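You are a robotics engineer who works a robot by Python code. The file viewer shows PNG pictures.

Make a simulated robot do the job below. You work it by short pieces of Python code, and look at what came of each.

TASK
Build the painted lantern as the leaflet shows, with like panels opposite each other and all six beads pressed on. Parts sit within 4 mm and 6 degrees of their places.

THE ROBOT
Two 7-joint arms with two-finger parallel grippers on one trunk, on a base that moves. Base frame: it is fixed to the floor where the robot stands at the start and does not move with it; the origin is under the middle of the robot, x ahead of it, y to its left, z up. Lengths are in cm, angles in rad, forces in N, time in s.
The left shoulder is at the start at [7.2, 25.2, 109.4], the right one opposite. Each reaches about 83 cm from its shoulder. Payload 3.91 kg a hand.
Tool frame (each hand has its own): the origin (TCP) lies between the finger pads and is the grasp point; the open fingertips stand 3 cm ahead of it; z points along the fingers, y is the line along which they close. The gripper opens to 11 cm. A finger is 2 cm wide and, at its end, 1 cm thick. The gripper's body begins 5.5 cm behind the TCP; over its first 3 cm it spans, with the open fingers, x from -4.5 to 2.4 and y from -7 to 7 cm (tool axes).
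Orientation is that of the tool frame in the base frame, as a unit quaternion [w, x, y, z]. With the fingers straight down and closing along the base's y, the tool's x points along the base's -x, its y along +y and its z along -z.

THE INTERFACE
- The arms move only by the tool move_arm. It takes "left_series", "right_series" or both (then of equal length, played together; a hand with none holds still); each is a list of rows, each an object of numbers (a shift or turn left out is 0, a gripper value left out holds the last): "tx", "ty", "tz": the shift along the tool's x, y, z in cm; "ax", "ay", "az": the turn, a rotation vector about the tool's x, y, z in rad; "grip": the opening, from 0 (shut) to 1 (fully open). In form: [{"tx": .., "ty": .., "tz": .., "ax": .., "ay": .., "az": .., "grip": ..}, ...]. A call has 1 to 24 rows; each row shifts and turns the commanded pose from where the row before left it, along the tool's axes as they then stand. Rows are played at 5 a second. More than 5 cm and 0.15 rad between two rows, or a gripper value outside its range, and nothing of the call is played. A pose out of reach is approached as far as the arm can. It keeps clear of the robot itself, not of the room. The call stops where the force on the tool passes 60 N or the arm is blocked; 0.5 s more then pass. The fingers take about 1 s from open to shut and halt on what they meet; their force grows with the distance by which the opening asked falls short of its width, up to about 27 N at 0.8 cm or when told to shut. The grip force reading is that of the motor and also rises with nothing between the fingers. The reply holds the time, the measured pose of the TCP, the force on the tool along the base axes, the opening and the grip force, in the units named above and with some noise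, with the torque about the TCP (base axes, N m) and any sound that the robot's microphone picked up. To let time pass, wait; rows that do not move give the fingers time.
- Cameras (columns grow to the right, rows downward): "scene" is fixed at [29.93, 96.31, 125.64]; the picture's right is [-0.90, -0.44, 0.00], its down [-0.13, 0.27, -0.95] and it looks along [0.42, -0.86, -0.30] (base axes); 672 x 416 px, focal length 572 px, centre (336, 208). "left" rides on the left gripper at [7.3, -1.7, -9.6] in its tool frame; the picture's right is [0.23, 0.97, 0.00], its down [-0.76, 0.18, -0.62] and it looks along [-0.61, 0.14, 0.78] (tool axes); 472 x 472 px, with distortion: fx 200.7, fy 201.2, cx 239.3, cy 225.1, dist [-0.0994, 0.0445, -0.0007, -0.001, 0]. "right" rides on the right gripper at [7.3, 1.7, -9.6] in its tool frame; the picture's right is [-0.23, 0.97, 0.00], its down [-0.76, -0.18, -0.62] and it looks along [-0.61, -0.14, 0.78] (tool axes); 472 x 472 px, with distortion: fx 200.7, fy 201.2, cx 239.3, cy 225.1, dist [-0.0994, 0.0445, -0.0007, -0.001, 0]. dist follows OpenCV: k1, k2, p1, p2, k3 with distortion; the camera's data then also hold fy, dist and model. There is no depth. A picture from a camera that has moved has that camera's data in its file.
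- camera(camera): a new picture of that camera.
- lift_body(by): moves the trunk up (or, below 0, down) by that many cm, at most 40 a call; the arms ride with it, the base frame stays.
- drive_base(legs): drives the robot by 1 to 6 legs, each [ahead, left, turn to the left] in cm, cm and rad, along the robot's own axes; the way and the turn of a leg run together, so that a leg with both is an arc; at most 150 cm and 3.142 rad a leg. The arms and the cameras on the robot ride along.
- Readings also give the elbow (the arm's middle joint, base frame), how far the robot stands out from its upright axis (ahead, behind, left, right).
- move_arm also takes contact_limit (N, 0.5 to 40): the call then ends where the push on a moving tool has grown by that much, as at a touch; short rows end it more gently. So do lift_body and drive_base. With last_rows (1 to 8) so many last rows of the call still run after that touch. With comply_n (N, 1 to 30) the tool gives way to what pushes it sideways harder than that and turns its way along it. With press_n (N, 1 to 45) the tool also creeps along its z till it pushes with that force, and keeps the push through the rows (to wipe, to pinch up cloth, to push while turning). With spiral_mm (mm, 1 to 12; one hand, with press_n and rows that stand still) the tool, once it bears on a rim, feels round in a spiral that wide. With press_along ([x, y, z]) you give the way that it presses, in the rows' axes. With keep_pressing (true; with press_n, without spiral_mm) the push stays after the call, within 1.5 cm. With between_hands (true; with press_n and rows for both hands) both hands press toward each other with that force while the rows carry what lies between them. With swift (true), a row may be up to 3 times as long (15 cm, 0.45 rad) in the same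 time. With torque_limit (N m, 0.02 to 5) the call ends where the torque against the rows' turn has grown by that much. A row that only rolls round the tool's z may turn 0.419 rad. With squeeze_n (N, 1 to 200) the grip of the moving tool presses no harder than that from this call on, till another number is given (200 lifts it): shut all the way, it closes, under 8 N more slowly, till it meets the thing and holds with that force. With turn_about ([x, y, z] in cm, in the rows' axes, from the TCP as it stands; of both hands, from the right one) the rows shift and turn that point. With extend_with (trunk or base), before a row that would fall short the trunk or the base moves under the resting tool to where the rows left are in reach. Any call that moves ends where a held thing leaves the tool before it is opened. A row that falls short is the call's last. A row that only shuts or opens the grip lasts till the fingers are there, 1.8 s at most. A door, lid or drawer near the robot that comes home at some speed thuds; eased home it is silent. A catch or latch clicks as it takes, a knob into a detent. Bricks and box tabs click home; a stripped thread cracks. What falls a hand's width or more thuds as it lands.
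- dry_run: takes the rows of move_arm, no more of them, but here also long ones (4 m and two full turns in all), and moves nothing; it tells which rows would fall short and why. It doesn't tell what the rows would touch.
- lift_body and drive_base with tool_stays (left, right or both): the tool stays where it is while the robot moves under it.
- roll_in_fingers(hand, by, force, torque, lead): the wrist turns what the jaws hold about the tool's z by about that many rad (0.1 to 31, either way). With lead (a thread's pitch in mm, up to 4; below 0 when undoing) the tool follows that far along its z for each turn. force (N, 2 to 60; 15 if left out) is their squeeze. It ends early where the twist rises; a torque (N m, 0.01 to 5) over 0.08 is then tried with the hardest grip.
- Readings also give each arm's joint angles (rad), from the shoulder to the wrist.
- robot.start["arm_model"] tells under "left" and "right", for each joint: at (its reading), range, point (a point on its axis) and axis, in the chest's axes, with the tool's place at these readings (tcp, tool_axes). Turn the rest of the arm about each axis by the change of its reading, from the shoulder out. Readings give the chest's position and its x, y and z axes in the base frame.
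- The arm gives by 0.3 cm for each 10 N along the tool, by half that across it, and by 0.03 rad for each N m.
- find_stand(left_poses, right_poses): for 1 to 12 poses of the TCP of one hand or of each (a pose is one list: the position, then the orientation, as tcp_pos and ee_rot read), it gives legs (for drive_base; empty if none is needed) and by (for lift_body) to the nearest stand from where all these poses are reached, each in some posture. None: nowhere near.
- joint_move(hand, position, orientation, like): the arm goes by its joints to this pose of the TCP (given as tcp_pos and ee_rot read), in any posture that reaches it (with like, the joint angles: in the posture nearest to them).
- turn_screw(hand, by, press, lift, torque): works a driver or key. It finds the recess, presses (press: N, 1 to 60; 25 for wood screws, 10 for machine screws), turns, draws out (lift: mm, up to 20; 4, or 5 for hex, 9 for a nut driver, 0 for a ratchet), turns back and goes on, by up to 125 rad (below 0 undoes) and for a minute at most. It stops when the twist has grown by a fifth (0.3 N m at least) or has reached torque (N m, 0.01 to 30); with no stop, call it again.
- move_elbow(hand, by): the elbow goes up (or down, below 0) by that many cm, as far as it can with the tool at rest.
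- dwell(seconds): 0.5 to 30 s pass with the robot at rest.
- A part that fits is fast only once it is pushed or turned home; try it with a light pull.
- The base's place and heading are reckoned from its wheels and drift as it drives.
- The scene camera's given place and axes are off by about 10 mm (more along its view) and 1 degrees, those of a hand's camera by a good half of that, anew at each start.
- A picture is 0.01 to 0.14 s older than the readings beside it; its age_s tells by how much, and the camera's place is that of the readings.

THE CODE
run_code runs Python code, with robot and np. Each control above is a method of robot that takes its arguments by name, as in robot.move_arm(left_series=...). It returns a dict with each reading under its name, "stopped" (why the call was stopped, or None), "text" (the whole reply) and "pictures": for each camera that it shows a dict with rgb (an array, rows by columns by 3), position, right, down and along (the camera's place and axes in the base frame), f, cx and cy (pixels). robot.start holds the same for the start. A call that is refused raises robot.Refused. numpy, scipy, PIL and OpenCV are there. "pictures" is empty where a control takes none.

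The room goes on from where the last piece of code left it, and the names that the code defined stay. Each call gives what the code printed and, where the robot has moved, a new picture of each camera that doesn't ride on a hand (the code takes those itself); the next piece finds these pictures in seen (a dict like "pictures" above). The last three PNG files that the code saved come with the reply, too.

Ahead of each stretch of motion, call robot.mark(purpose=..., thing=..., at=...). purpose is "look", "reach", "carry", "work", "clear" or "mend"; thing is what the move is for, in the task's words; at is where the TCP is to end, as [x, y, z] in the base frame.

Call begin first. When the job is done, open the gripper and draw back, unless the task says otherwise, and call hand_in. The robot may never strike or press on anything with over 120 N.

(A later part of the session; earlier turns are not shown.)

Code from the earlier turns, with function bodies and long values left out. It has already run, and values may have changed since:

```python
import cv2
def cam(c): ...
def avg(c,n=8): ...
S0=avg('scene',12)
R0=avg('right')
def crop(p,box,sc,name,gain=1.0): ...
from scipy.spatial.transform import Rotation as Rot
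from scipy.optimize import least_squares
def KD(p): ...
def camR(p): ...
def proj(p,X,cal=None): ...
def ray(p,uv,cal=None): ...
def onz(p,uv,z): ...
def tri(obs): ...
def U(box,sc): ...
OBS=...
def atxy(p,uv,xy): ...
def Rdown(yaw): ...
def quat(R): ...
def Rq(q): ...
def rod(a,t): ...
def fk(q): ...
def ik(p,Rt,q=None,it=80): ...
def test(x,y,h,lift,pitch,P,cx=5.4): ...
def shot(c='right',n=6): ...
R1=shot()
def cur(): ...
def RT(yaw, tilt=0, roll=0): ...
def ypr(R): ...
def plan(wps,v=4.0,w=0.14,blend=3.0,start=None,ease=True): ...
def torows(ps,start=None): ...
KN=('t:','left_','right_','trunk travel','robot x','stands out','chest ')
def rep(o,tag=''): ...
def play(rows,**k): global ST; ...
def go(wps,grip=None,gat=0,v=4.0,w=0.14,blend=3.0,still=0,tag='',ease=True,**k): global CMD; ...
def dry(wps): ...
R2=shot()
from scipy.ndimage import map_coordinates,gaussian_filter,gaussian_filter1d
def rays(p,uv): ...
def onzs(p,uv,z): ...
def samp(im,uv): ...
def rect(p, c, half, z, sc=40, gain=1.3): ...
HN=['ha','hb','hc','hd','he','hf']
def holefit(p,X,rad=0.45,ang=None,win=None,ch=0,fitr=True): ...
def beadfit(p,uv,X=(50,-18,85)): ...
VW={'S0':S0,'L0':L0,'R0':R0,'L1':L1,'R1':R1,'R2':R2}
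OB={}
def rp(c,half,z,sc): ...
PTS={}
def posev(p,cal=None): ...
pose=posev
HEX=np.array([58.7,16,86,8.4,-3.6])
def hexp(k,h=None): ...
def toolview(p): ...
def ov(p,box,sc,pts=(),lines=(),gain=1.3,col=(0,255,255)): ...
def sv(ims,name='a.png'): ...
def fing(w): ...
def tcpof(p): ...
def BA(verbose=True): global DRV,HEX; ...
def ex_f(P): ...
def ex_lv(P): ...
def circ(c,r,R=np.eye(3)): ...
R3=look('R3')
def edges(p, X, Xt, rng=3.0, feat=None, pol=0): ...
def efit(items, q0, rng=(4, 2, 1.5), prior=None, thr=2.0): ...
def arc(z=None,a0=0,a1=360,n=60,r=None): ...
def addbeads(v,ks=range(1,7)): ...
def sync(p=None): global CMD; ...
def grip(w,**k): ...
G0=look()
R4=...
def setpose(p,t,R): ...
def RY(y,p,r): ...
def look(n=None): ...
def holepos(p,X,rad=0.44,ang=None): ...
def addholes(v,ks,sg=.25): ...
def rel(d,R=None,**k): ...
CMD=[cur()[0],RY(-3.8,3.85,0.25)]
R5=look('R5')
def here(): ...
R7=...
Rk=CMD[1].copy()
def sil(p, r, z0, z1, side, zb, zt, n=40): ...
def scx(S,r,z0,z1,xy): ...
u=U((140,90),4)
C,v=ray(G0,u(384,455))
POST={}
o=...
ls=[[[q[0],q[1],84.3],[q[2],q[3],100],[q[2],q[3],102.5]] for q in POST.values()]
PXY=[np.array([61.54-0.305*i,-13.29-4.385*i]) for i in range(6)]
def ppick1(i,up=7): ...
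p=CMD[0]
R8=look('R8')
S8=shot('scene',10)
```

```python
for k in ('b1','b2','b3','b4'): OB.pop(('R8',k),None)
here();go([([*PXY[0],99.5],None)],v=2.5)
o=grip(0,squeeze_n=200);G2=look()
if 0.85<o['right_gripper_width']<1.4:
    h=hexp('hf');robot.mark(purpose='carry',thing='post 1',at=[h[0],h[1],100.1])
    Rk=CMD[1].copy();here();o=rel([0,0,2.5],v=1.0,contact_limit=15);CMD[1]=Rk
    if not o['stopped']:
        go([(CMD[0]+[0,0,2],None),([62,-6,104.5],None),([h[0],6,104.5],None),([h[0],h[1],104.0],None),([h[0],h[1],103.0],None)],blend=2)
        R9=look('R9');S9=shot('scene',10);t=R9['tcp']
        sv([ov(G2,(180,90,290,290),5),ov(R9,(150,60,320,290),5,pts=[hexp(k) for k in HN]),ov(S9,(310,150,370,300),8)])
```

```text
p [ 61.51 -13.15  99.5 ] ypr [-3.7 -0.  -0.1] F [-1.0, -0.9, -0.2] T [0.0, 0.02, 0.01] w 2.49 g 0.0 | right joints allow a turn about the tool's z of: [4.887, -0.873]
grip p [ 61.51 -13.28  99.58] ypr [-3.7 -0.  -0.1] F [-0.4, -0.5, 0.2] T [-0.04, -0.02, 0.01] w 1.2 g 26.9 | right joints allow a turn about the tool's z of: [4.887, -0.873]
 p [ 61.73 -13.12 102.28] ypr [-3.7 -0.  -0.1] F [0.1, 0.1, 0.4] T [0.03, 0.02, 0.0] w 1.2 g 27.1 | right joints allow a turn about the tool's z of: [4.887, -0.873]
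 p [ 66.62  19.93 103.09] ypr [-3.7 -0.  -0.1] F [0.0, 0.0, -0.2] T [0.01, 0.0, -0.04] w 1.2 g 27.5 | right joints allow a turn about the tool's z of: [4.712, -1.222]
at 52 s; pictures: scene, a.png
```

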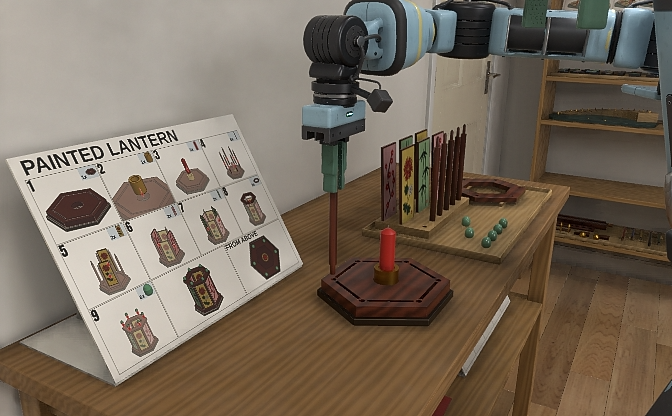

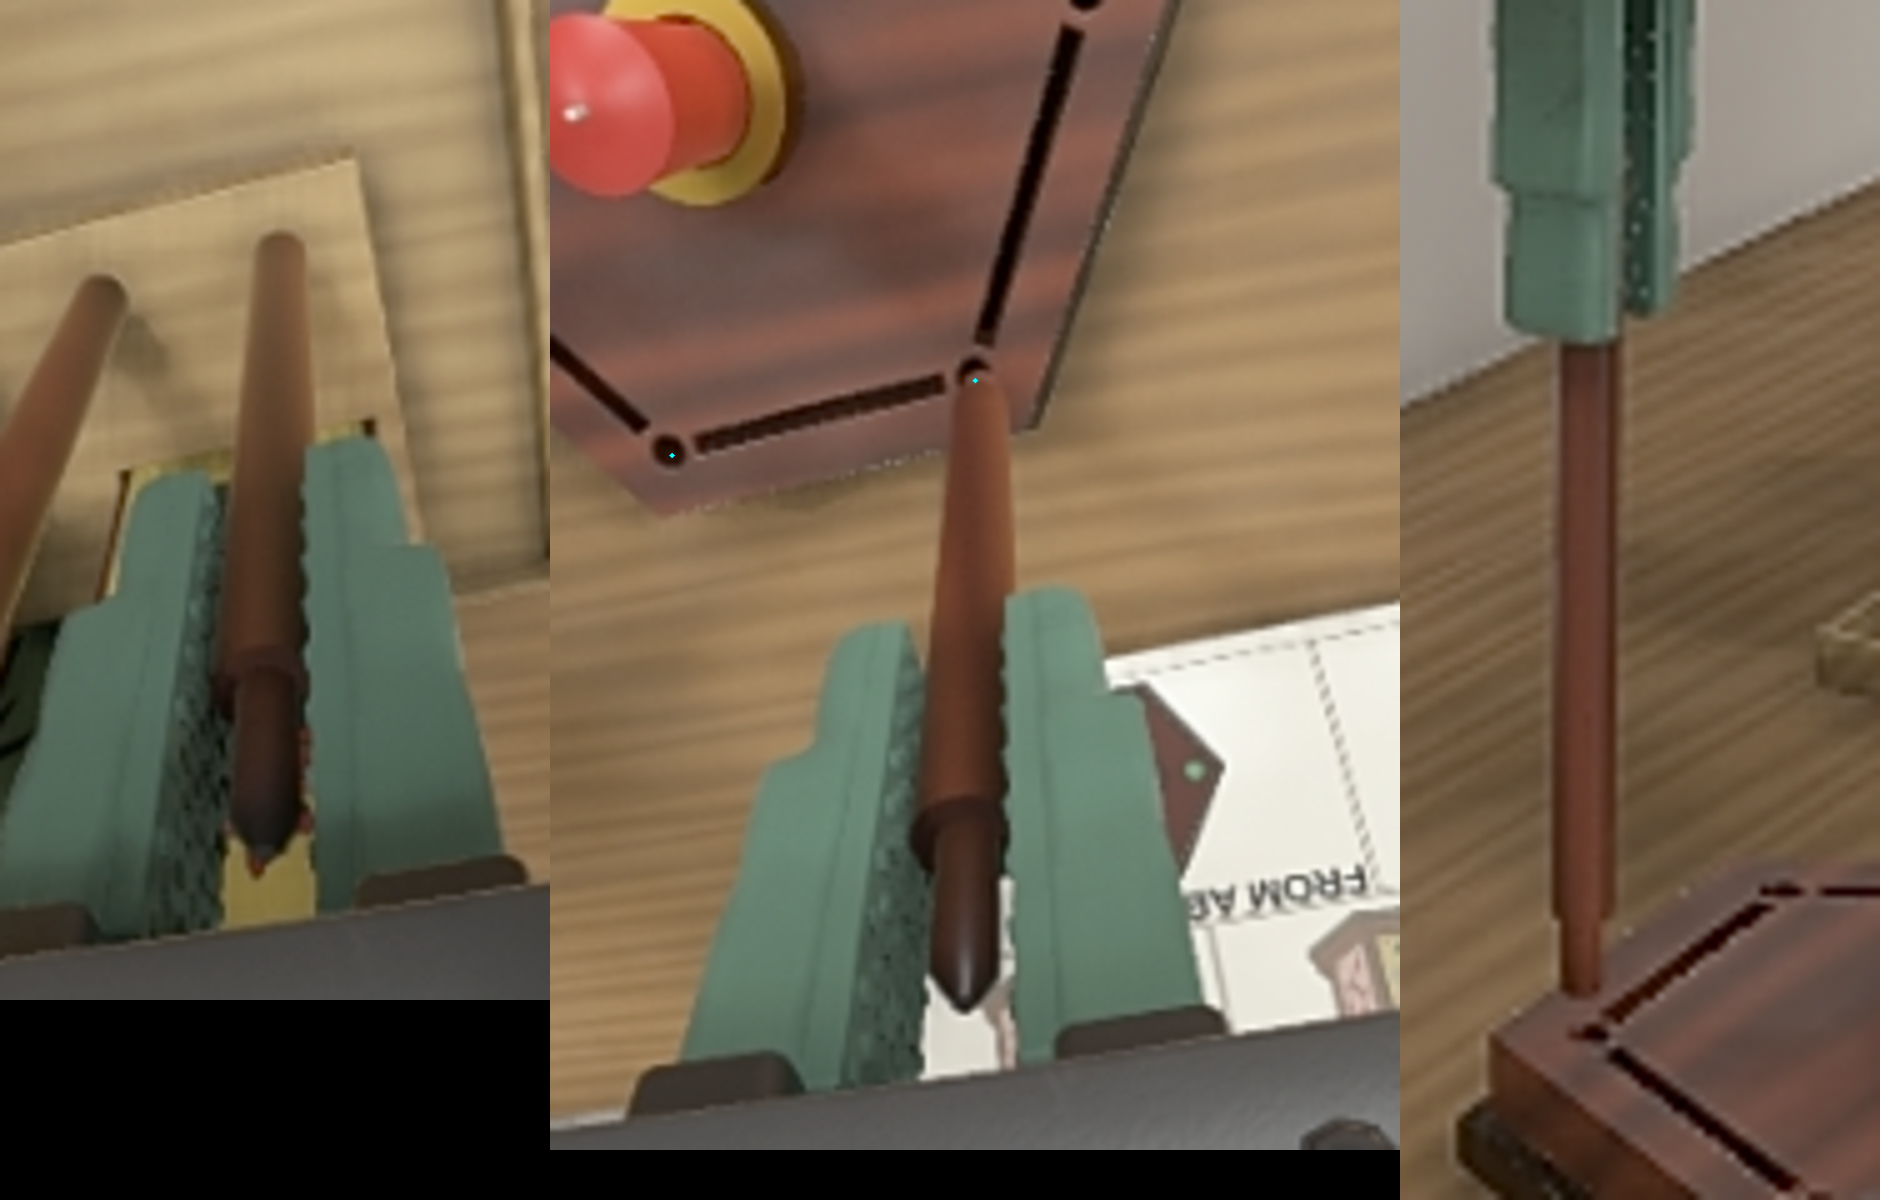

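```python
GR=np.array([7.36,0.26,0.46,3.5]) # apothem, half width, hole r, half length
def patt(h,e,g=None,skip=()):
    g=GR if g is None else g;out=[]
    for j in range(6):
        a=np.radians(60*j+h[4]);n=np.array([np.cos(a),np.sin(a),0]);t=np.array([-n[1],n[0],0])
        if j not in skip:
            for s_ in(1,-1): out.append(h[:3]+n*(g[0]+s_*g[1])+s_*(np.linspace(-3.1,3.1,14)+e)[:,None]*t)
    for k in HN:
        if k not in skip:
            t=np.linspace(0,6.283,12,endpoint=False)+e;out.append(hexp(k,h)+g[2]*np.c_[np.cos(t),np.sin(t),0*t])
    return np.concatenate(out)
red=lambda im:im[...,0]
def segd(p,X,A,B):
    C=pose(p)[0];v=X-C;L_=np.linalg.norm(v,axis=1);v/=L_[:,None];Q=np.linspace(A,B,60)-C
    al=v@Q.T;d=np.sqrt(np.maximum((Q**2).sum(1)[None]-al**2,0));d[al>L_[:,None]+.7]=99;return d.min(1)
OCC=[]
def vis(p,X,occ=()):
    m=np.ones(len(X),bool);c=hexp('ctr')
    for A,B,r_ in list(occ)+OCC+[(c,c+[0,0,2.3],2.3),(c,c+[0,0,9],1.6)]: m&=segd(p,X,np.array(A,float),np.array(B,float))>r_
    uv=proj(p,X);im=p['rgb'].astype(float);g=cv2.dilate((im[...,1]>im[...,0]*0.97+3).astype(np.uint8),np.ones((5,5),np.uint8))
    h,w=g.shape;ins=(uv[:,0]>4)&(uv[:,0]<w-5)&(uv[:,1]>4)&(uv[:,1]<h-5)
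    if p['name']=='right': ins&=uv[:,1]<298-0.13*uv[:,0];ins&=(X-pose(p)[0])@pose(p)[1][:,2]>3
    ui=np.clip(np.round(uv),0,[w-1,h-1]).astype(int)
    return m&ins&(g[ui[:,1],ui[:,0]]==0)
def basefit(p,occ=(),skip=(),near=None,fz=False):
    X=patt(HEX,0,None,skip);m=vis(p,X,occ)
    if near is not None: m&=np.linalg.norm(X[:,:2]-near[:2],axis=1)<11
    # coarse search on groove darkness
    Xc=patt(HEX,0,GR*[1,0,.3,1],skip)[m];g=np.arange(-.4,.41,.05);im=gaussian_filter(p['rgb'][...,0].astype(float),1.0)
    D=np.array([(a,b,0) for a in g for b in g]);uv=proj(p,(Xc[None]+D[:,None]).reshape(-1,3))
    d0=D[map_coordinates(im,[uv[:,1],uv[:,0]],order=1,mode='nearest').reshape(len(D),-1).mean(1).argmin()]
    f=lambda q,e:patt(HEX+[q[0],q[1],q[3],0,q[2]],e,None,skip)[m]
    return efit([(p,f,red,-1)],[d0[0],d0[1],0,0],(2.5,1.5),prior=[9,9,9,9 if fz else 1e-3],thr=4)
for v in('R4','R5','R7'):
    p=VW[v];m=vis(p,patt(HEX,0))
    print(v,efit([(p,lambda q,e:patt(HEX+[q[0],q[1],0,0,q[2]],e,q[3:])[m],red,-1)],[0,0,0,7.36,.26,.46],(3,1.5)),basefit(p,fz=True))
print(basefit(S0),basefit(S8),basefit(S9),basefit(R9))
```

```text
R4 (array([ 0.007, -0.001, -0.107,  7.355,  0.281,  0.473]), 0.12, 171) (array([ 0., -0., -0., -0.]), 0.27, 175)
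R5 (array([-0.045, -0.047, -0.11 ,  7.43 ,  0.285,  0.445]), 0.18, 159) (array([-0.113, -0.022, -0.125,  0.141]), 0.28, 171)
R7 (array([-0.091, -0.083, -0.048,  7.353,  0.281,  0.465]), 0.09, 182) (array([-0.087, -0.084, -0.057, -0.021]), 0.18, 187)
(array([-0., -0.,  0.,  0.]), 0.1, 224) (array([ 0., -0., -0.,  0.]), 0.1, 224) (array([ 0., -0., -0.,  0.]), 0.11, 224) (array([-0.136, -0.012, -0.016,  0.   ]), 0.13, 179)
at 52 s; pictures: none, as the robot has not moved
```

```python
GR=np.array([7.355,0.28,0.465,3.5])
def efit(items,q0,rng=(4,2,1.5),prior=None,thr=2.0):
    q0=np.array(q0,float);q=q0.copy()
    for rg in rng:
        E=[edges(p,f(q,0),f(q,1e-3),rg,ft,pl) for p,f,ft,pl in items]
        def res(y):
            qq=q+y
            o=[(((proj(p,f(qq,0))-e[0])*e[1]).sum(1))[e[2]>thr] for (p,f,_,_),e in zip(items,E)]
            if prior is not None: o.append((qq-q0)/prior)
            return np.concatenate(o)
        o=least_squares(res,np.zeros(len(q)),loss='cauchy',f_scale=0.4);q=q+o.x
    return q,round(float(np.median(np.abs(o.fun))),2),len(o.fun)
def register(p,occ=(),skip=(),near=None,fz=False):
    p.pop('corr',None);q,e,n=basefit(p,occ,skip,near,fz);C=pose(p)[0];a=-np.radians(q[2]);d=np.array([q[0],q[1],q[3]])
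    Cn=HEX[:3]+Rot.from_euler('z',a).apply(C-HEX[:3]-d)
    p['corr']=np.r_[Cn-C,0,0,a];print('reg',p['name'],q,e,n)
for nm,p in(('S0',S0),('S8',S8),('R4',R4),('R5',R5),('R7',R7)): print(nm,basefit(p,fz=nm[0]=='R'))
def postmeas(Rv,Sv,k,zs):
    # zs: height of the post's lower shoulder
    t=Rv['tcp'];occ=[([t[0],t[1],zs-1.6],[t[0],t[1],zs+18],1.0)]
    register(Rv,occ,near=hexp(k));register(Sv,occ)
    zb,zt=zs-1.5,zs+15.8
    it=[sil(Sv,.6,zs+.3,zs+10.8,s_,zb,zt,60) for s_ in(1,-1)]+[sil(Rv,.6,zs+.3,zs+12,s_,zb,zt) for s_ in(1,-1)]
    q,e,n=efit(it,[t[0],t[1],t[0],t[1]],(3,1.5))
    print('post foot-hole',q[:2]-hexp(k)[:2],'top-hole',q[2:]-hexp(k)[:2],e,n)
    for p,(a,b) in((Sv,(zs+.3,zs+3)),(Rv,(zs+.3,zs+4))):
        v=hexp(k)[:2]-pose(p)[0][:2];v/=np.linalg.norm(v);w=np.array([-v[1],v[0]])
        for r_,a_,b_ in [(.6,a,b)]+([(.4,zs-1.3,zs-.4)] if p is Sv else []):
            it=[(p,(lambda s_:lambda y,e:sil(p,y[1],a_,b_,s_,zb,zt,25)[1](q+np.r_[w,w]*y[0],e))(s_),None,0) for s_ in(1,-1)]
            y=efit(it,[0,r_],(1.5,1.2))[0];print('  ',p['name'],'dir',w.round(2),'off',((q[:2]-hexp(k)[:2])@w+y[0]).round(3),'r',y[1].round(3))
    ln=[circ([*q[:2],zb],.4),circ(hexp(k),.465),[[*q[:2],zb],[*q[2:],zt]]]
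    def bx(p,h): c=proj(p,hexp(k))[0].astype(int);return (c[0]-h,c[1]-h-8,c[0]+h,c[1]+h)
    sv([ov(Rv,bx(Rv,22),14,lines=ln,gain=1.6),ov(Sv,bx(Sv,22),14,lines=ln,gain=1.6)])
    return q
q=postmeas(R9,S9,'hf',84.3+103.09-99.58)
u=U((310,150),8);print(atxy(S9,u(184,917),q[:2]),atxy(S9,u(181,987),q[:2]))
```

```text
S0 (array([ 0.013, -0.003,  0.012,  0.   ]), 0.13, 224)
S8 (array([ 0.008,  0.005, -0.03 ,  0.   ]), 0.13, 224)
R4 (array([ 0.007, -0.001, -0.1  , -0.005]), 0.13, 175)
R5 (array([-0.117, -0.022, -0.133,  0.153]), 0.13, 171)
R7 (array([-0.089, -0.083, -0.048, -0.013]), 0.09, 186)
reg right [-0.132  0.007  0.07   0.   ] 0.19 110
reg scene [ 0.008  0.003 -0.024  0.   ] 0.13 219
post foot-hole [0.111 0.174] top-hole [0.117 0.12 ] 0.19 193
   scene dir [0.9  0.43] off 0.167 r 0.636
   scene dir [0.9  0.43] off 0.193 r 0.421
   right dir [0.35 0.94] off 0.21 r 0.638
[66.756 19.896 87.483] [66.794 19.914 85.946]
at 52 s; pictures: a.png
```

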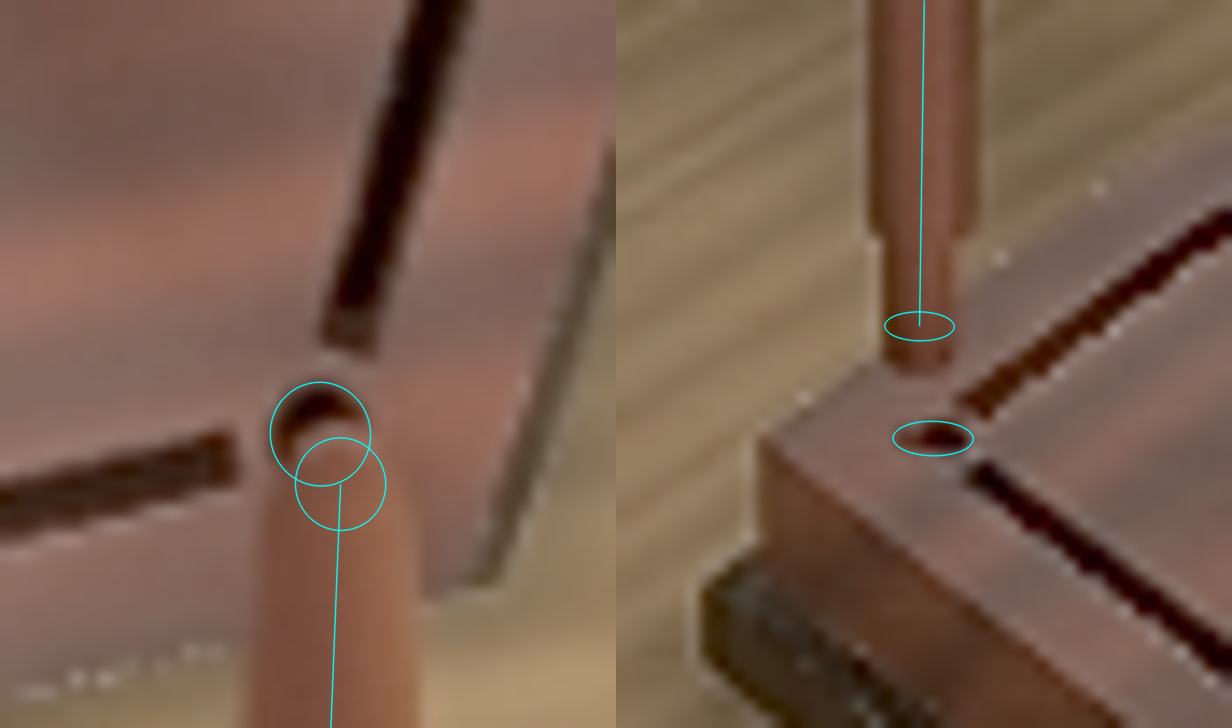

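```python
def down(xy,zend,lim=6,v=0.35,dz0=0.0):
    Rk=CMD[1].copy();here();z=CMD[0][2]
    o=go([([xy[0],xy[1],z+dz0],None),([xy[0],xy[1],zend],None)],v=v,contact_limit=lim,ease=False,blend=0.01);CMD[1]=Rk;return cur()[0][2]
def insert(xy,zm,zs,lim=6):
    here();go([([xy[0],xy[1],zm+0.35],None)],v=0.6)
    return down(xy,zs-0.5,lim,dz0=-0.1)
tg=cur()[0][:2]-(q[:2]-hexp('hf')[:2]);print(tg)
z=insert(tg,101.99,100.44)
Rv=look();Sv=shot('scene',8);q=postmeas(Rv,Sv,'hf',z-15.59)
```

```text
[66.509 19.756]
 p [ 66.56  19.61 102.35] ypr [-3.7 -0.  -0.1] F [0.8, -1.2, 0.0] T [-0.03, 0.03, -0.01] w 1.2 g 27.1 | right joints allow a turn about the tool's z of: [4.712, -1.222]
 p [ 66.5   19.79 100.35] ypr [-3.7 -0.  -0. ] F [1.4, 0.5, -0.5] T [-0.07, -0.03, -0.01] w 1.2 g 27.3 | right joints allow a turn about the tool's z of: [4.712, -1.222] / stopped in row 8 (right hand): the force on the tool changed by as much as was asked; the commanded pose now lies on the row's line, as far along as the tool got
reg right [-0.12  -0.008  0.032  0.   ] 0.21 107
reg scene [ 0.006  0.004 -0.007  0.   ] 0.12 205
post foot-hole [-0.047  0.031] top-hole [ 0.086 -0.056] 0.2 195
   scene dir [0.9  0.43] off -0.039 r 0.643
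   scene dir [0.9  0.43] off -0.054 r 0.49
   right dir [0.33 0.94] off 0.012 r 0.638
at 55 s; pictures: scene, a.png
```

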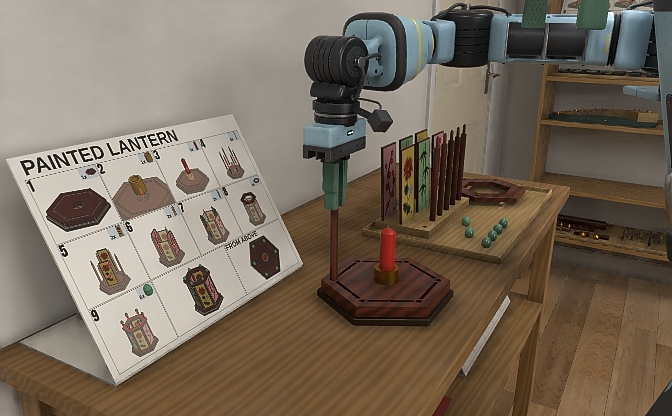

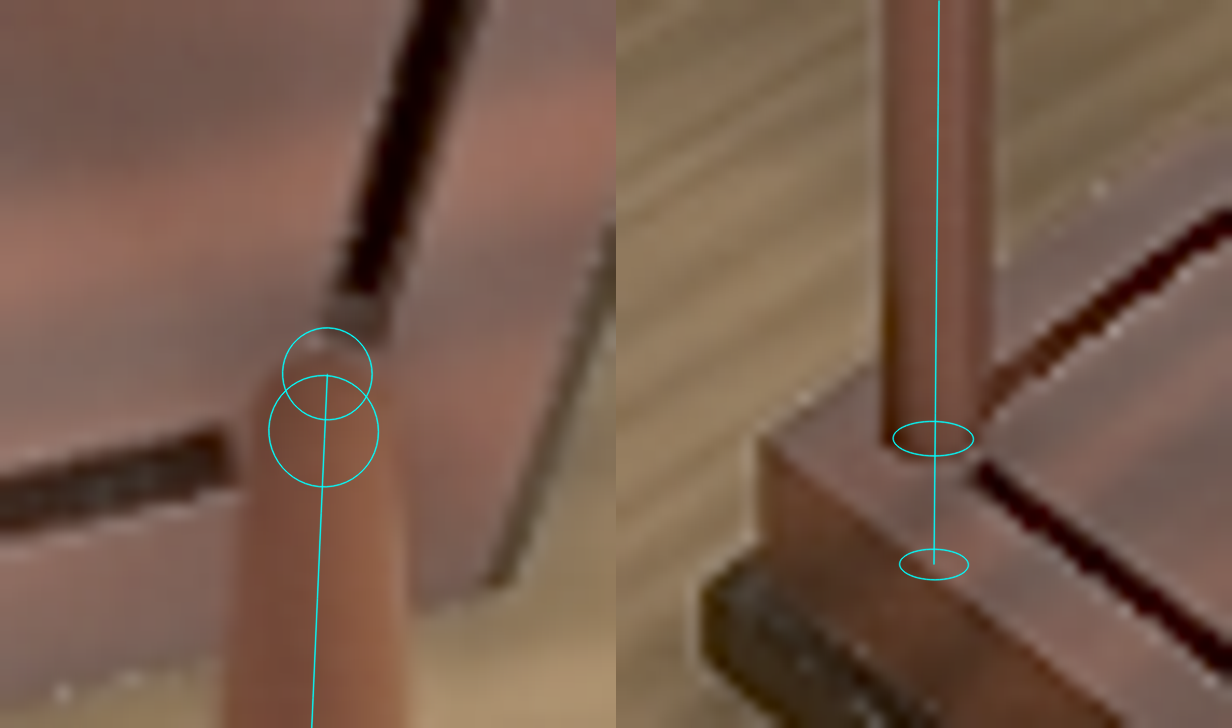

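```python
robot.mark(purpose='work',thing='post 1',at=[66.5,19.8,100.35])
Rk=CMD[1].copy();here()
rel([0,0,-0.95],v=0.35,still=2,ease=False)
rel([0,0,0.95],v=0.5,still=1,ease=False)
o=go([(CMD[0]+[0,0,0.4],None)],v=0.12,contact_limit=3,ease=False,still=2);CMD[1]=Rk
```

```text
p [ 66.51  19.84 100.34] ypr [-3.8  0.1 -0. ] F [-0.5, -2.1, 20.3] T [-0.26, 0.1, 0.01] w 1.2 g 26.9 | right joints allow a turn about the tool's z of: [4.712, -1.222]
 p [ 66.55  19.63 100.4 ] ypr [-3.7 -0.  -0.3] F [-0.8, 0.4, -0.5] T [0.04, 0.05, 0.0] w 1.2 g 26.7 | right joints allow a turn about the tool's z of: [4.712, -1.222]
 p [ 66.5   19.93 100.73] ypr [-3.7  0.   0.1] F [-0.1, -1.6, -0.9] T [-0.14, -0.03, -0.01] w 1.2 g 27.2 | right joints allow a turn about the tool's z of: [4.712, -1.222]
at 58 s; pictures: scene
```

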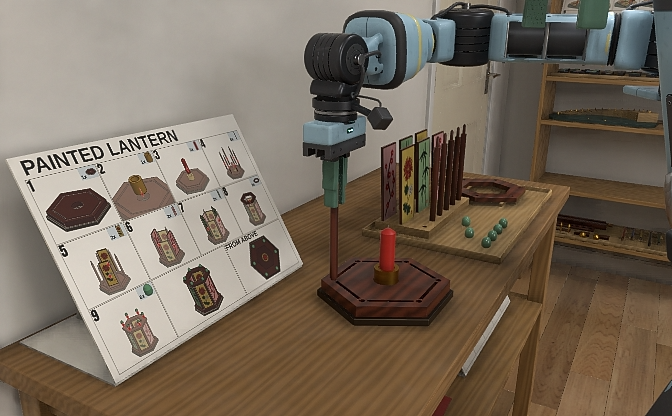

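```python
KP=0.01;LOG=[]
def go(wps,grip=None,gat=0,v=4.0,w=0.14,blend=3.0,still=0,tag='',ease=True,free=True,**k):
    global CMD,KP
    p0=CMD[0].copy();ps=plan(wps,v,w,blend,ease=ease);rows=torows(ps)
    if grip is not None: rows[min(gat,len(rows)-1)]['grip']=grip/11
    rows+=[{'tx':0.} for _ in range(still)]
    nc=int(np.ceil(len(rows)/24));m=int(np.ceil(len(rows)/nc))
    for i in range(0,len(rows),m):
        o=play(rows[i:i+m],**k)
        if o['stopped']: break
    c=cur()[0]
    if o['stopped']:
        pp=[(p0,CMD[1])]+ps;best=None
        import re;mm=re.search(r'stopped in row (\d+)',o['text']);last=min(len(ps),i+int(mm.group(1))) if mm else len(ps)
        for j in range(last-1,max(-1,last-5),-1):
            a,b=pp[j][0],pp[j+1][0];u=np.clip((c-a)@(b-a)/max(1e-9,(b-a)@(b-a)),0,1);x=a+u*(b-a);d=np.linalg.norm(x-c)
            if best is None or d<best[0]-.01: best=(d,x,pp[j+1][1])
        CMD=[best[1],best[2]]
        if np.linalg.norm(ps[-1][0][:2]-pp[last-1][0][:2])<1e-3: CMD[0]=np.r_[ps[-1][0][:2],c[2]]
    else:
        CMD=list(ps[-1]);KP+=(0.002*np.linalg.norm(CMD[0]-p0))**2+1e-4
        if free:
            e=c-CMD[0];LOG.append(e);g=KP/(KP+0.01);CMD[0]=CMD[0]+g*e;KP*=1-g;tag+=' e'+str(e.round(2))
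    rep(o,tag);return o
KN=KN+('right joints allow',)
def down(xy,zend,lim=6,v=0.35,dz0=0.0):
    z=CMD[0][2]
    o=go([([xy[0],xy[1],z+dz0],None),([xy[0],xy[1],zend],None)],v=v,contact_limit=lim,ease=False,blend=0.01,free=False);return cur()[0][2]
CMD[0]=np.array([66.52,19.8,100.75]);CMD[1]=RY(-3.85,0,-0.05);KP=0.003
down([66.5,19.78],99.8,5,dz0=-.2)
def release(name,w=2.5):
    p=cur()[0];robot.mark(purpose='clear',thing=name,at=[p[0],p[1],p[2]+8]);grip(w)
def ppick(i):
    robot.mark(purpose='reach',thing='post %d'%(i+1),at=[*map(float,PXY[i]),99.5]);p=CMD[0]
    go([([p[0],p[1],108.5],None),([*PXY[i],108.5],None),([*PXY[i],104],None)],blend=2)
    go([([*PXY[i],99.55],None)],v=2.5)
    o=grip(0);assert 0.95<o['right_gripper_width']<1.4
    return cur()[0][2]-84.08
def pcarry(i,k,via,L_):
    h=hexp(k);xy=h[:2]+[-.1,0];robot.mark(purpose='carry',thing='post %d'%(i+1),at=[h[0],h[1],100.35])
    o=go([(CMD[0]+[0,0,5],None)]+[([*v,104.5],None) for v in via]+[([*xy,104.2],None),([*xy,HEX[2]+1.6+0.6+L_],None)],blend=2,v=3.5)
    assert not o['stopped']
    Rv=look();Sv=shot('scene',8);q=postmeas(Rv,Sv,k,cur()[0][2]-L_)
    return cur()[0][:2]-(q[:2]-h[:2])
release('post 1');OCC.append((hexp('hf'),hexp('hf')+[0,0,18.4],1.0))
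L_=ppick(1)
tg=pcarry(1,'ha',[(61.5,-7)],L_);print(tg,L_)
```

```text
p [ 66.57  19.76 100.32] ypr [-3.7 -0.  -0.1] F [1.2, -0.7, 0.0] T [-0.02, -0.06, 0.03] w 1.2 g 26.8 | stopped in row 3 (right hand): the force on the tool changed by as much as was asked; the commanded pose now lies on the row's line, as far along as the tool got
grip p [ 66.56  19.77 100.33] ypr [-3.7  0.1 -0.1] F [0.3, -0.3, 0.8] T [0.01, -0.02, 0.05] w 2.49 g 0.0 | 
 e[-0.06  0.15  0.01] p [ 61.17 -17.52 104.01] ypr [-3.7 -0.  -0.1] F [0.1, 0.6, -0.9] T [0.0, -0.01, -0.01] w 2.49 g 0.2 | 
 e[-0.27 -0.02  0.27] p [ 60.97 -17.69  99.82] ypr [-3.7 -0.  -0.1] F [0.0, 0.0, 0.6] T [0.03, -0.01, -0.02] w 2.49 g 0.0 | 
grip p [ 61.08 -17.55  99.81] ypr [-3.7 -0.  -0.1] F [-0.2, 0.2, 0.4] T [-0.01, -0.01, -0.04] w 1.21 g 26.9 | 
 e[ 0.04 -0.02 -0.21] p [ 66.04  11.24 102.56] ypr [-3.7  0.1 -0.2] F [-0.4, -0.3, 0.3] T [-0.01, -0.03, -0.04] w 1.21 g 26.8 | 
reg right [ 0.06  -0.054 -0.309  0.   ] 0.17 98
reg scene [ 0.005  0.006 -0.028  0.   ] 0.11 196
post foot-hole [0.021 0.118] top-hole [0.104 0.043] 0.18 191
   scene dir [0.92 0.39] off 0.075 r 0.618
   scene dir [0.92 0.39] off 0.08 r 0.431
   right dir [0.32 0.95] off 0.096 r 0.641
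[66.019 11.122] 15.730000000000004
at 68 s; pictures: scene, a.png
```

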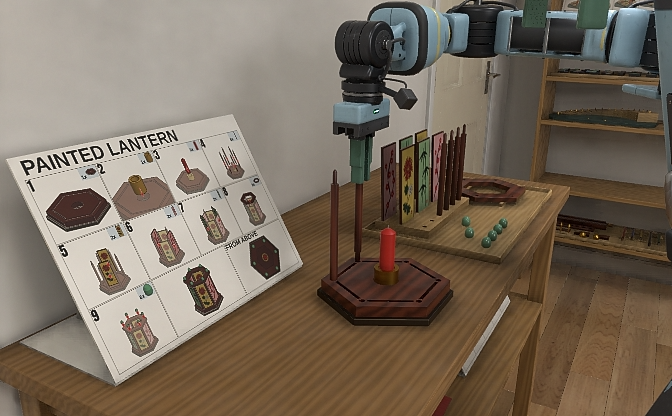

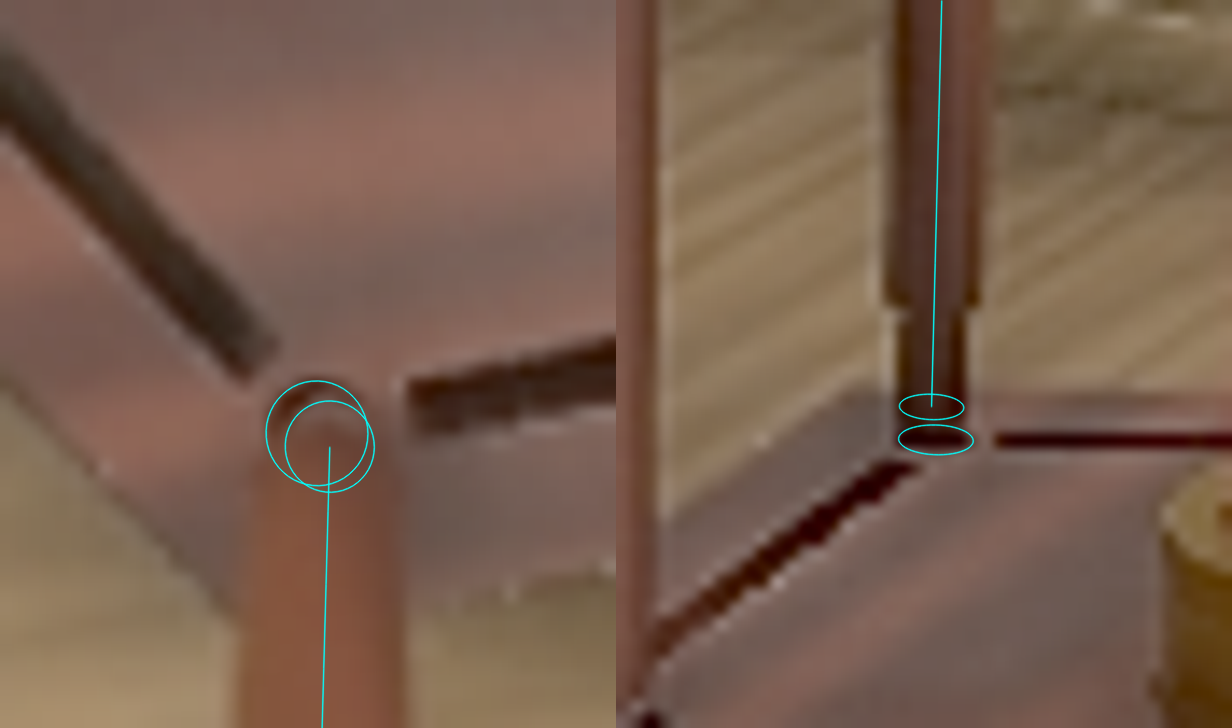

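```python
def pinsert(k,tg,L_):
    zs=HEX[2]+L_
    for n in range(4):
        z=down(tg,zs-0.6,7,dz0=0.0 if n==0 else 0.2)
        Rv=look();Sv=shot('scene',8);q=postmeas(Rv,Sv,k,z-L_)
        if z<zs+0.25: return True
        if z<zs+1.2: return False
        tg=cur()[0][:2]-(q[:2]-hexp(k)[:2]);CMD[0][:2]+=0.4*(cur()[0][:2]-CMD[0][:2])
    return False
ok=pinsert('ha',tg,L_);print(ok)
if ok:
    release('post 2');OCC.append((hexp('ha'),hexp('ha')+[0,0,18.4],1.0))
    L_=ppick(2);tg=pcarry(2,'he',[(54.5,8),(54.5,20)],L_);print(tg,L_)
```

```text
p [ 66.05  11.17 100.55] ypr [-3.7 -0.  -0.2] F [-0.6, 0.3, -0.6] T [0.06, 0.02, 0.01] w 1.21 g 26.8 | stopped in row 9 (right hand): the force on the tool changed by as much as was asked; the commanded pose now lies on the row's line, as far along as the tool got
reg right [-0.081 -0.023 -0.055  0.   ] 0.09 98
reg scene [ 0.005  0.005 -0.023  0.   ] 0.12 196
post foot-hole [ 0.034 -0.019] top-hole [ 0.21  -0.068] 0.17 187
   scene dir [0.92 0.39] off 0.036 r 0.624
   scene dir [0.92 0.39] off 0.182 r 0.422
   right dir [0.32 0.95] off -0.02 r 0.622
True
grip p [ 66.03  10.99 100.52] ypr [-3.7 -0.  -0.2] F [0.5, 0.1, 0.7] T [0.01, -0.02, 0.01] w 2.49 g 0.2 | 
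 e[ 0.   -0.37  0.05] p [ 60.93 -22.43 104.05] ypr [-3.7 -0.  -0.2] F [0.1, -0.1, -0.2] T [-0.01, -0.01, 0.06] w 2.49 g 0.1 | 
 e[0.09 0.16 0.17] p [ 61.02 -21.9   99.72] ypr [-3.7 -0.  -0.2] F [-0.1, 0.2, 0.2] T [-0.01, 0.0, -0.02] w 2.49 g 0.1 | 
grip p [ 61.02 -21.91  99.71] ypr [-3.7 -0.  -0.2] F [0.4, 0.1, -0.3] T [-0.03, 0.01, 0.0] w 1.2 g 26.7 | 
 e[-0.05 -0.09 -0.11] p [ 59.48  24.39 102.56] ypr [-3.8 -0.1  0. ] F [0.2, -0.1, -1.0] T [0.03, -0.02, -0.01] w 1.2 g 27.2 | 
reg right [-0.094 -0.14   0.01   0.   ] 0.08 61
reg scene [0.003 0.007 0.073 0.   ] 0.13 175
post foot-hole [-0.208  0.119] top-hole [-0.13  -0.163] 0.35 175
   scene dir [0.93 0.38] off -0.184 r 0.646
   scene dir [0.93 0.38] off -0.128 r 0.402
   right dir [0.34 0.94] off 0.026 r 0.659
[59.688 24.271] 15.629999999999995
at 79 s; pictures: scene, a.png
```

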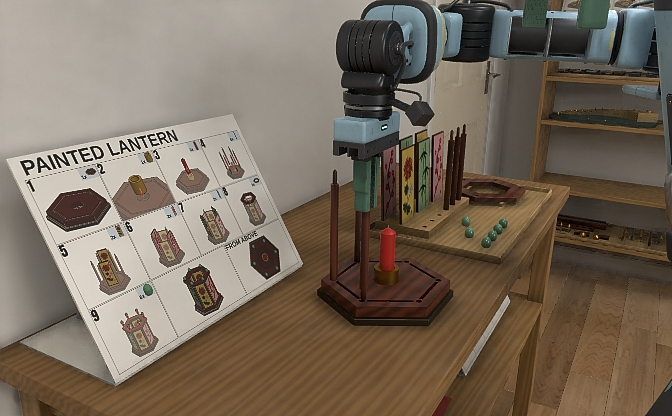

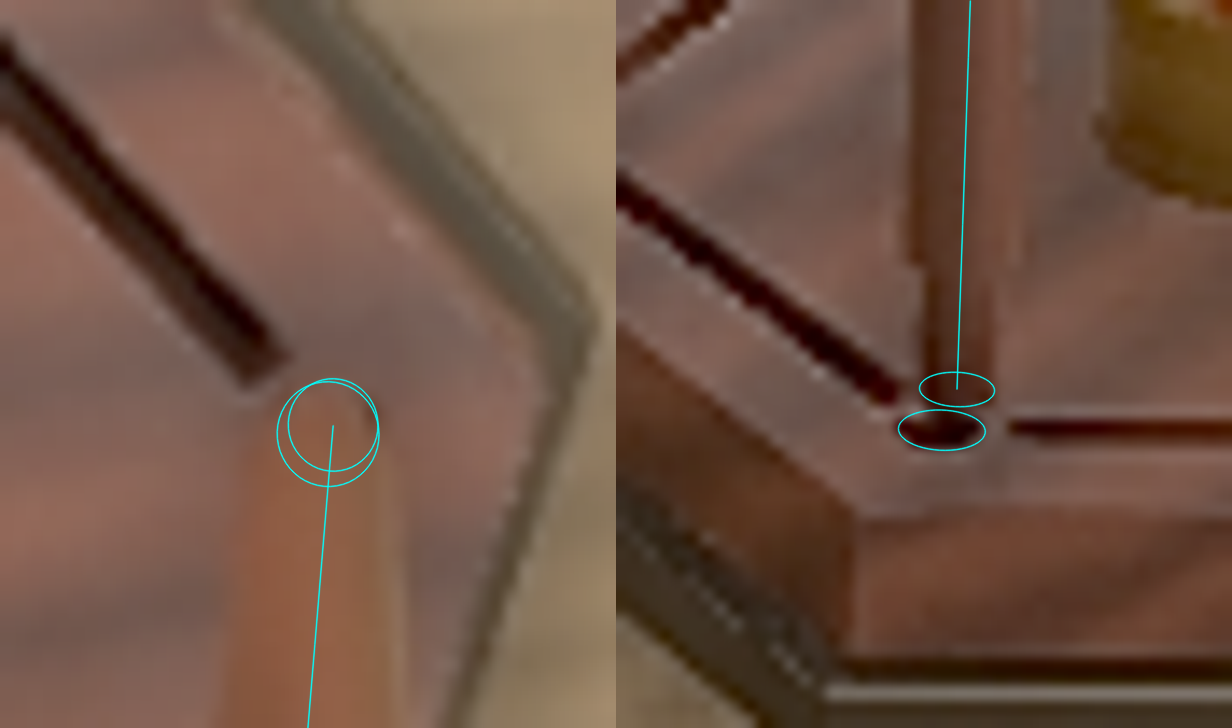

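```python
ok=pinsert('he',np.array([59.63,24.39]),L_);print(ok)
if ok:
    release('post 3');OCC.append((hexp('he'),hexp('he')+[0,0,18.4],1.0))
    L_=ppick(3);tg=pcarry(3,'hd',[(52.5,8)],L_);print(tg,L_,hexp('hd'))
```

```text
p [ 59.84  24.32 102.19] ypr [-3.8 -0.1  0.1] F [-0.5, 0.1, 0.6] T [-0.01, 0.0, 0.0] w 1.2 g 26.7 | stopped in row 4 (right hand): the force on the tool changed by as much as was asked; the commanded pose now lies on the row's line, as far along as the tool got
reg right [-0.086 -0.12  -0.032  0.   ] 0.07 61
reg scene [0.003 0.005 0.083 0.   ] 0.13 174
post foot-hole [ 0.046 -0.036] top-hole [ 0.728 -0.403] 0.29 178
   scene dir [0.93 0.38] off 0.038 r 0.591
   scene dir [0.93 0.38] off 0.096 r 0.41
   right dir [0.34 0.94] off 0.003 r 0.659
 p [ 59.82  24.45 102.2 ] ypr [-3.8 -0.  -0. ] F [0.9, -0.2, 0.3] T [-0.01, -0.01, 0.02] w 1.2 g 27.3 | stopped in row 4 (right hand): the force on the tool changed by as much as was asked; the commanded pose now lies on the row's line, as far along as the tool got
reg right [-0.163 -0.042 -0.005  0.   ] 0.06 63
reg scene [0.002 0.005 0.08  0.   ] 0.12 173
post foot-hole [0.252 0.052] top-hole [ 0.44  -0.231] 0.32 177
   scene dir [0.93 0.38] off 0.26 r 0.593
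   scene dir [0.93 0.38] off 0.257 r 0.448
   right dir [0.35 0.94] off 0.139 r 0.642
 p [ 59.51  24.48 100.46] ypr [-3.9  0.1  0.1] F [0.0, -1.3, 6.6] T [-0.08, -0.07, 0.02] w 1.2 g 27.2 | 
reg right [-0.171 -0.086 -0.066  0.   ] 0.05 61
reg scene [0.003 0.007 0.079 0.   ] 0.12 175
post foot-hole [-0.237  0.218] top-hole [ 0.411 -0.279] 0.36 186
   scene dir [0.93 0.38] off -0.083 r 0.639
   scene dir [0.93 0.38] off -0.071 r 0.293
   right dir [0.35 0.94] off 0.117 r 0.621
True
grip p [ 59.5   24.48 100.46] ypr [-3.8  0.   0.1] F [0.2, 0.0, 0.1] T [-0.03, 0.02, -0.02] w 2.5 g 0.1 | 
 e[ 0.02  0.09 -0.05] p [ 60.64 -26.36 103.95] ypr [-3.8 -0.  -0. ] F [-0.4, -0.4, 0.4] T [-0.03, 0.02, 0.0] w 2.5 g 0.0 | 
 e[-0.08  0.14  0.2 ] p [ 60.55 -26.31  99.75] ypr [-3.9  0.   0.1] F [-0.3, 0.1, 0.2] T [0.0, -0.03, 0.01] w 2.5 g 0.1 | 
grip p [ 60.63 -26.41  99.65] ypr [-3.9 -0.  -0. ] F [0.1, -0.4, 0.3] T [0.03, -0.01, 0.0] w 1.21 g 27.8 | 
 e[ 0.06 -0.11 -0.05] p [ 51.95  20.64 102.56] ypr [-3.9 -0.  -0. ] F [0.1, -1.2, -0.9] T [0.02, -0.01, -0.01] w 1.21 g 27.3 | 
reg right [-0.103 -0.168 -0.056  0.   ] 0.13 88
reg scene [0.01  0.011 0.026 0.   ] 0.11 137
post foot-hole [ 0.115 -0.054] top-hole [-0.029  0.044] 0.23 179
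   scene dir [0.96 0.28] off 0.094 r 0.597
   scene dir [0.96 0.28] off 0.05 r 0.438
   right dir [0.34 0.94] off -0.029 r 0.593
[51.835 20.694] 15.570000000000007 [51.992 20.749 84.844]
at 94 s; pictures: scene, a.png
```

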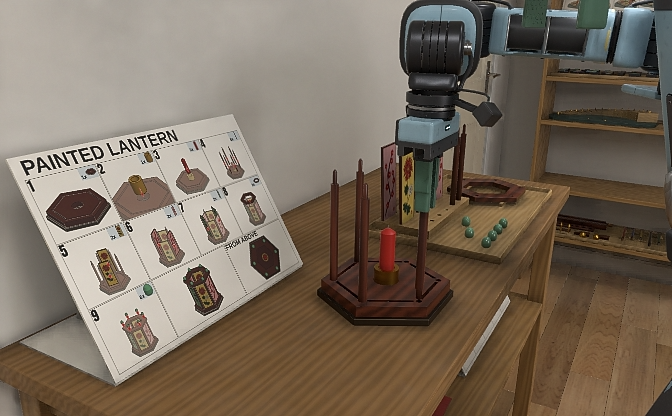

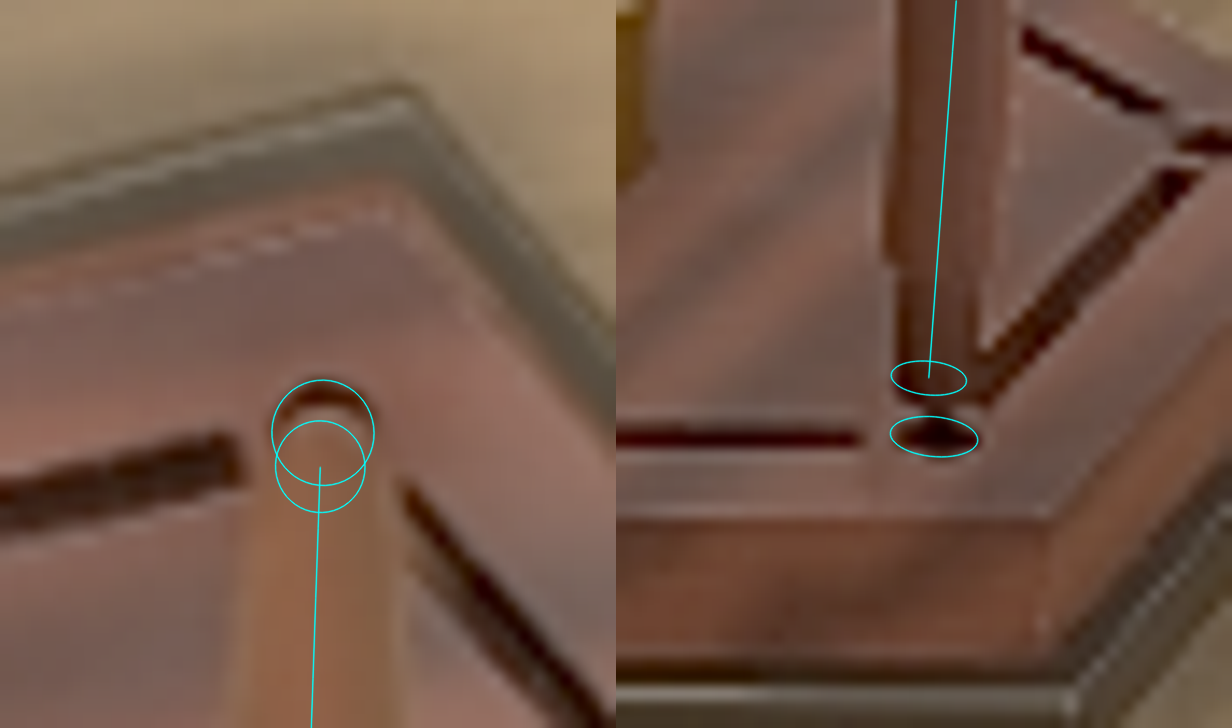

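```python
def pinsert(k,tg,L_):
    zs=HEX[2]+L_;pr=hexp(k)[:2]+[-.11,-.03];T=[pr,tg]
    for n in range(4):
        z=down(np.mean(T,0),zs-0.7,7,dz0=0.0 if n==0 else 0.2)
        Rv=look();Sv=shot('scene',8);q=postmeas(Rv,Sv,k,z-L_)
        if z<zs+0.25: return True
        if z<zs+1.2: return False
        T.append(cur()[0][:2]-(q[:2]-hexp(k)[:2]));CMD[0][:2]+=0.6*(cur()[0][:2]-CMD[0][:2])
    return False
ok=pinsert('hd',tg,L_);print(ok)
if ok:
    release('post 4');OCC.append((hexp('hd'),hexp('hd')+[0,0,18.4],1.0))
    L_=ppick(4);tg=pcarry(4,'hc',[],L_);print(tg,L_,hexp('hc'))
```

```text
p [ 51.95  20.87 100.45] ypr [-3.9 -0.1  0.1] F [0.5, -1.6, 0.2] T [-0.11, 0.05, 0.01] w 1.21 g 27.0 | stopped in row 9 (right hand): the force on the tool changed by as much as was asked; the commanded pose now lies on the row's line, as far along as the tool got
reg right [-0.117 -0.048 -0.087  0.   ] 0.1 83
reg scene [0.008 0.013 0.052 0.   ] 0.11 138
post foot-hole [ 0.122 -0.1  ] top-hole [0.01  0.256] 0.19 176
   scene dir [0.96 0.28] off 0.105 r 0.583
   scene dir [0.96 0.28] off 0.25 r 0.439
   right dir [0.36 0.93] off 0.016 r 0.67
True
grip p [ 51.93  20.89 100.46] ypr [-3.8 -0.1  0.2] F [0.8, -0.6, -0.1] T [0.0, -0.02, -0.02] w 2.48 g 0.1 | 
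 e[0.17 0.29 0.05] p [ 60.49 -30.54 104.05] ypr [-3.9 -0.1  0.1] F [-0.4, -0.5, 0.3] T [0.0, -0.01, 0.01] w 2.48 g 0.2 | 
 e[ 0.13  0.04 -0.2 ] p [ 60.45 -30.79  99.35] ypr [-3.9 -0.1  0.1] F [0.7, -0.3, -0.1] T [0.01, 0.01, -0.01] w 2.48 g 0.1 | 
grip p [ 60.45 -30.79  99.36] ypr [-3.9 -0.1  0.1] F [0.0, 0.0, -0.3] T [0.01, -0.04, -0.02] w 1.18 g 27.2 | 
 e[-0.23 -0.06  0.05] p [ 51.08  12.21 102.37] ypr [-3.9 -0.1  0.1] F [-0.3, 0.4, -0.2] T [0.0, -0.01, -0.06] w 1.18 g 27.1 | 
reg right [-0.246 -0.002 -0.182 -0.   ] 0.09 32
reg scene [0.011 0.015 0.01  0.   ] 0.11 126
post foot-hole [-0.128 -0.104] top-hole [-0.082 -0.087] 0.22 185
   scene dir [0.97 0.24] off -0.137 r 0.621
   scene dir [0.97 0.24] off -0.126 r 0.414
   right dir [0.32 0.95] off -0.177 r 0.656
[51.208 12.314] 15.280000000000001 [51.409 12.27  84.844]
at 107 s; pictures: scene, a.png
```

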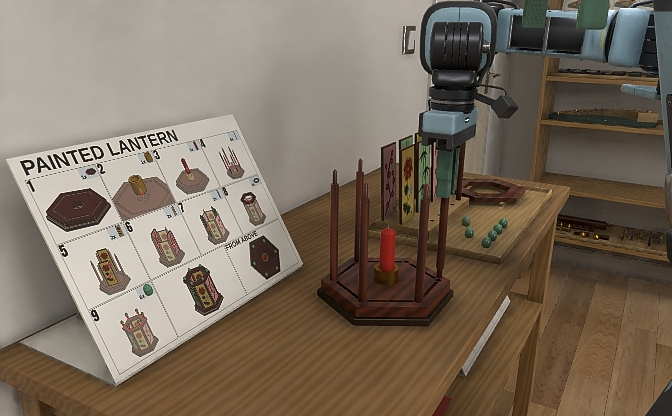

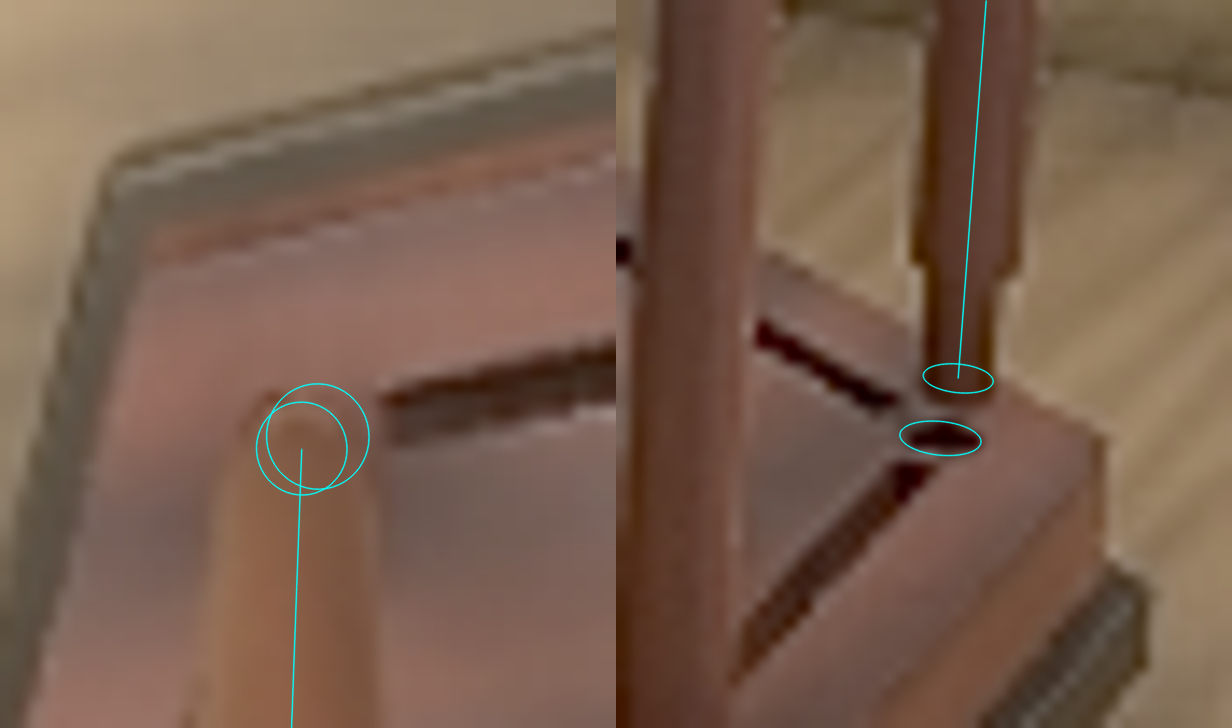

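```python
ok=pinsert('hc',np.array([51.23,12.24]),L_);print(ok)
if ok:
    release('post 5');OCC.append((hexp('hc'),hexp('hc')+[0,0,18.4],1.0))
    L_=ppick(5);R10=look('R10');tg=pcarry(5,'hb',[],L_);print(tg,L_,hexp('hb'))
    sv(ov(R10,(0,0,472,310),3.6,pts=[PTS[k] for k in PTS if k[0] in 'b' or k in('tc','rc','rc2','g1','g2','g3','g4')]),'b.png')
```

```text
p [ 51.34  12.18 100.2 ] ypr [-3.8 -0.  -0. ] F [1.0, -0.3, 0.8] T [-0.04, -0.1, -0.03] w 1.18 g 27.4 | stopped in row 9 (right hand): the force on the tool changed by as much as was asked; the commanded pose now lies on the row's line, as far along as the tool got
reg right [-0.046 -0.048  0.149 -0.   ] 0.08 32
reg scene [ 0.012  0.016 -0.003  0.   ] 0.11 124
post foot-hole [-0.042  0.078] top-hole [ 0.053 -0.293] 0.19 189
   scene dir [0.97 0.24] off -0.021 r 0.621
   scene dir [0.97 0.24] off -0.117 r 0.521
   right dir [0.33 0.94] off 0.004 r 0.667
True
grip p [ 51.24  12.29 100.2 ] ypr [-3.8 -0.  -0.1] F [0.1, 0.1, -0.7] T [-0.01, -0.01, 0.0] w 2.51 g 0.1 | 
 e[-0.05  0.08  0.08] p [ 59.96 -35.13 104.08] ypr [-3.8 -0.  -0. ] F [0.1, 0.6, 0.2] T [0.0, -0.01, 0.01] w 2.51 g 0.1 | 
 e[ 0.13 -0.1  -0.03] p [ 60.15 -35.31  99.52] ypr [-3.8 -0.1  0. ] F [0.2, 0.2, 0.5] T [-0.03, 0.05, 0.0] w 2.51 g 0.1 | 
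grip p [ 60.14 -35.29  99.53] ypr [-3.8 -0.  -0.1] F [-0.2, -0.3, 0.8] T [0.07, -0.03, 0.0] w 1.23 g 27.0 | 
 e[-0.08 -0.08 -0.17] p [ 58.28   7.44 102.32] ypr [-3.9 -0.  -0.1] F [0.3, 0.5, -0.9] T [0.01, 0.0, -0.01] w 1.22 g 26.9 | 
reg right [-0.086 -0.041  0.056  0.   ] 0.15 71
reg scene [ 0.014  0.022 -0.214  0.   ] 0.11 111
post foot-hole [-0.003  0.07 ] top-hole [ 0.051 -0.168] 0.25 177
   scene dir [0.95 0.31] off 0.026 r 0.608
   scene dir [0.95 0.31] off 0.049 r 0.415
   right dir [0.32 0.95] off -0.006 r 0.668
[58.283  7.37 ] 15.450000000000003 [58.46   7.525 84.844]
at 119 s; pictures: scene, a.png, b.png
```

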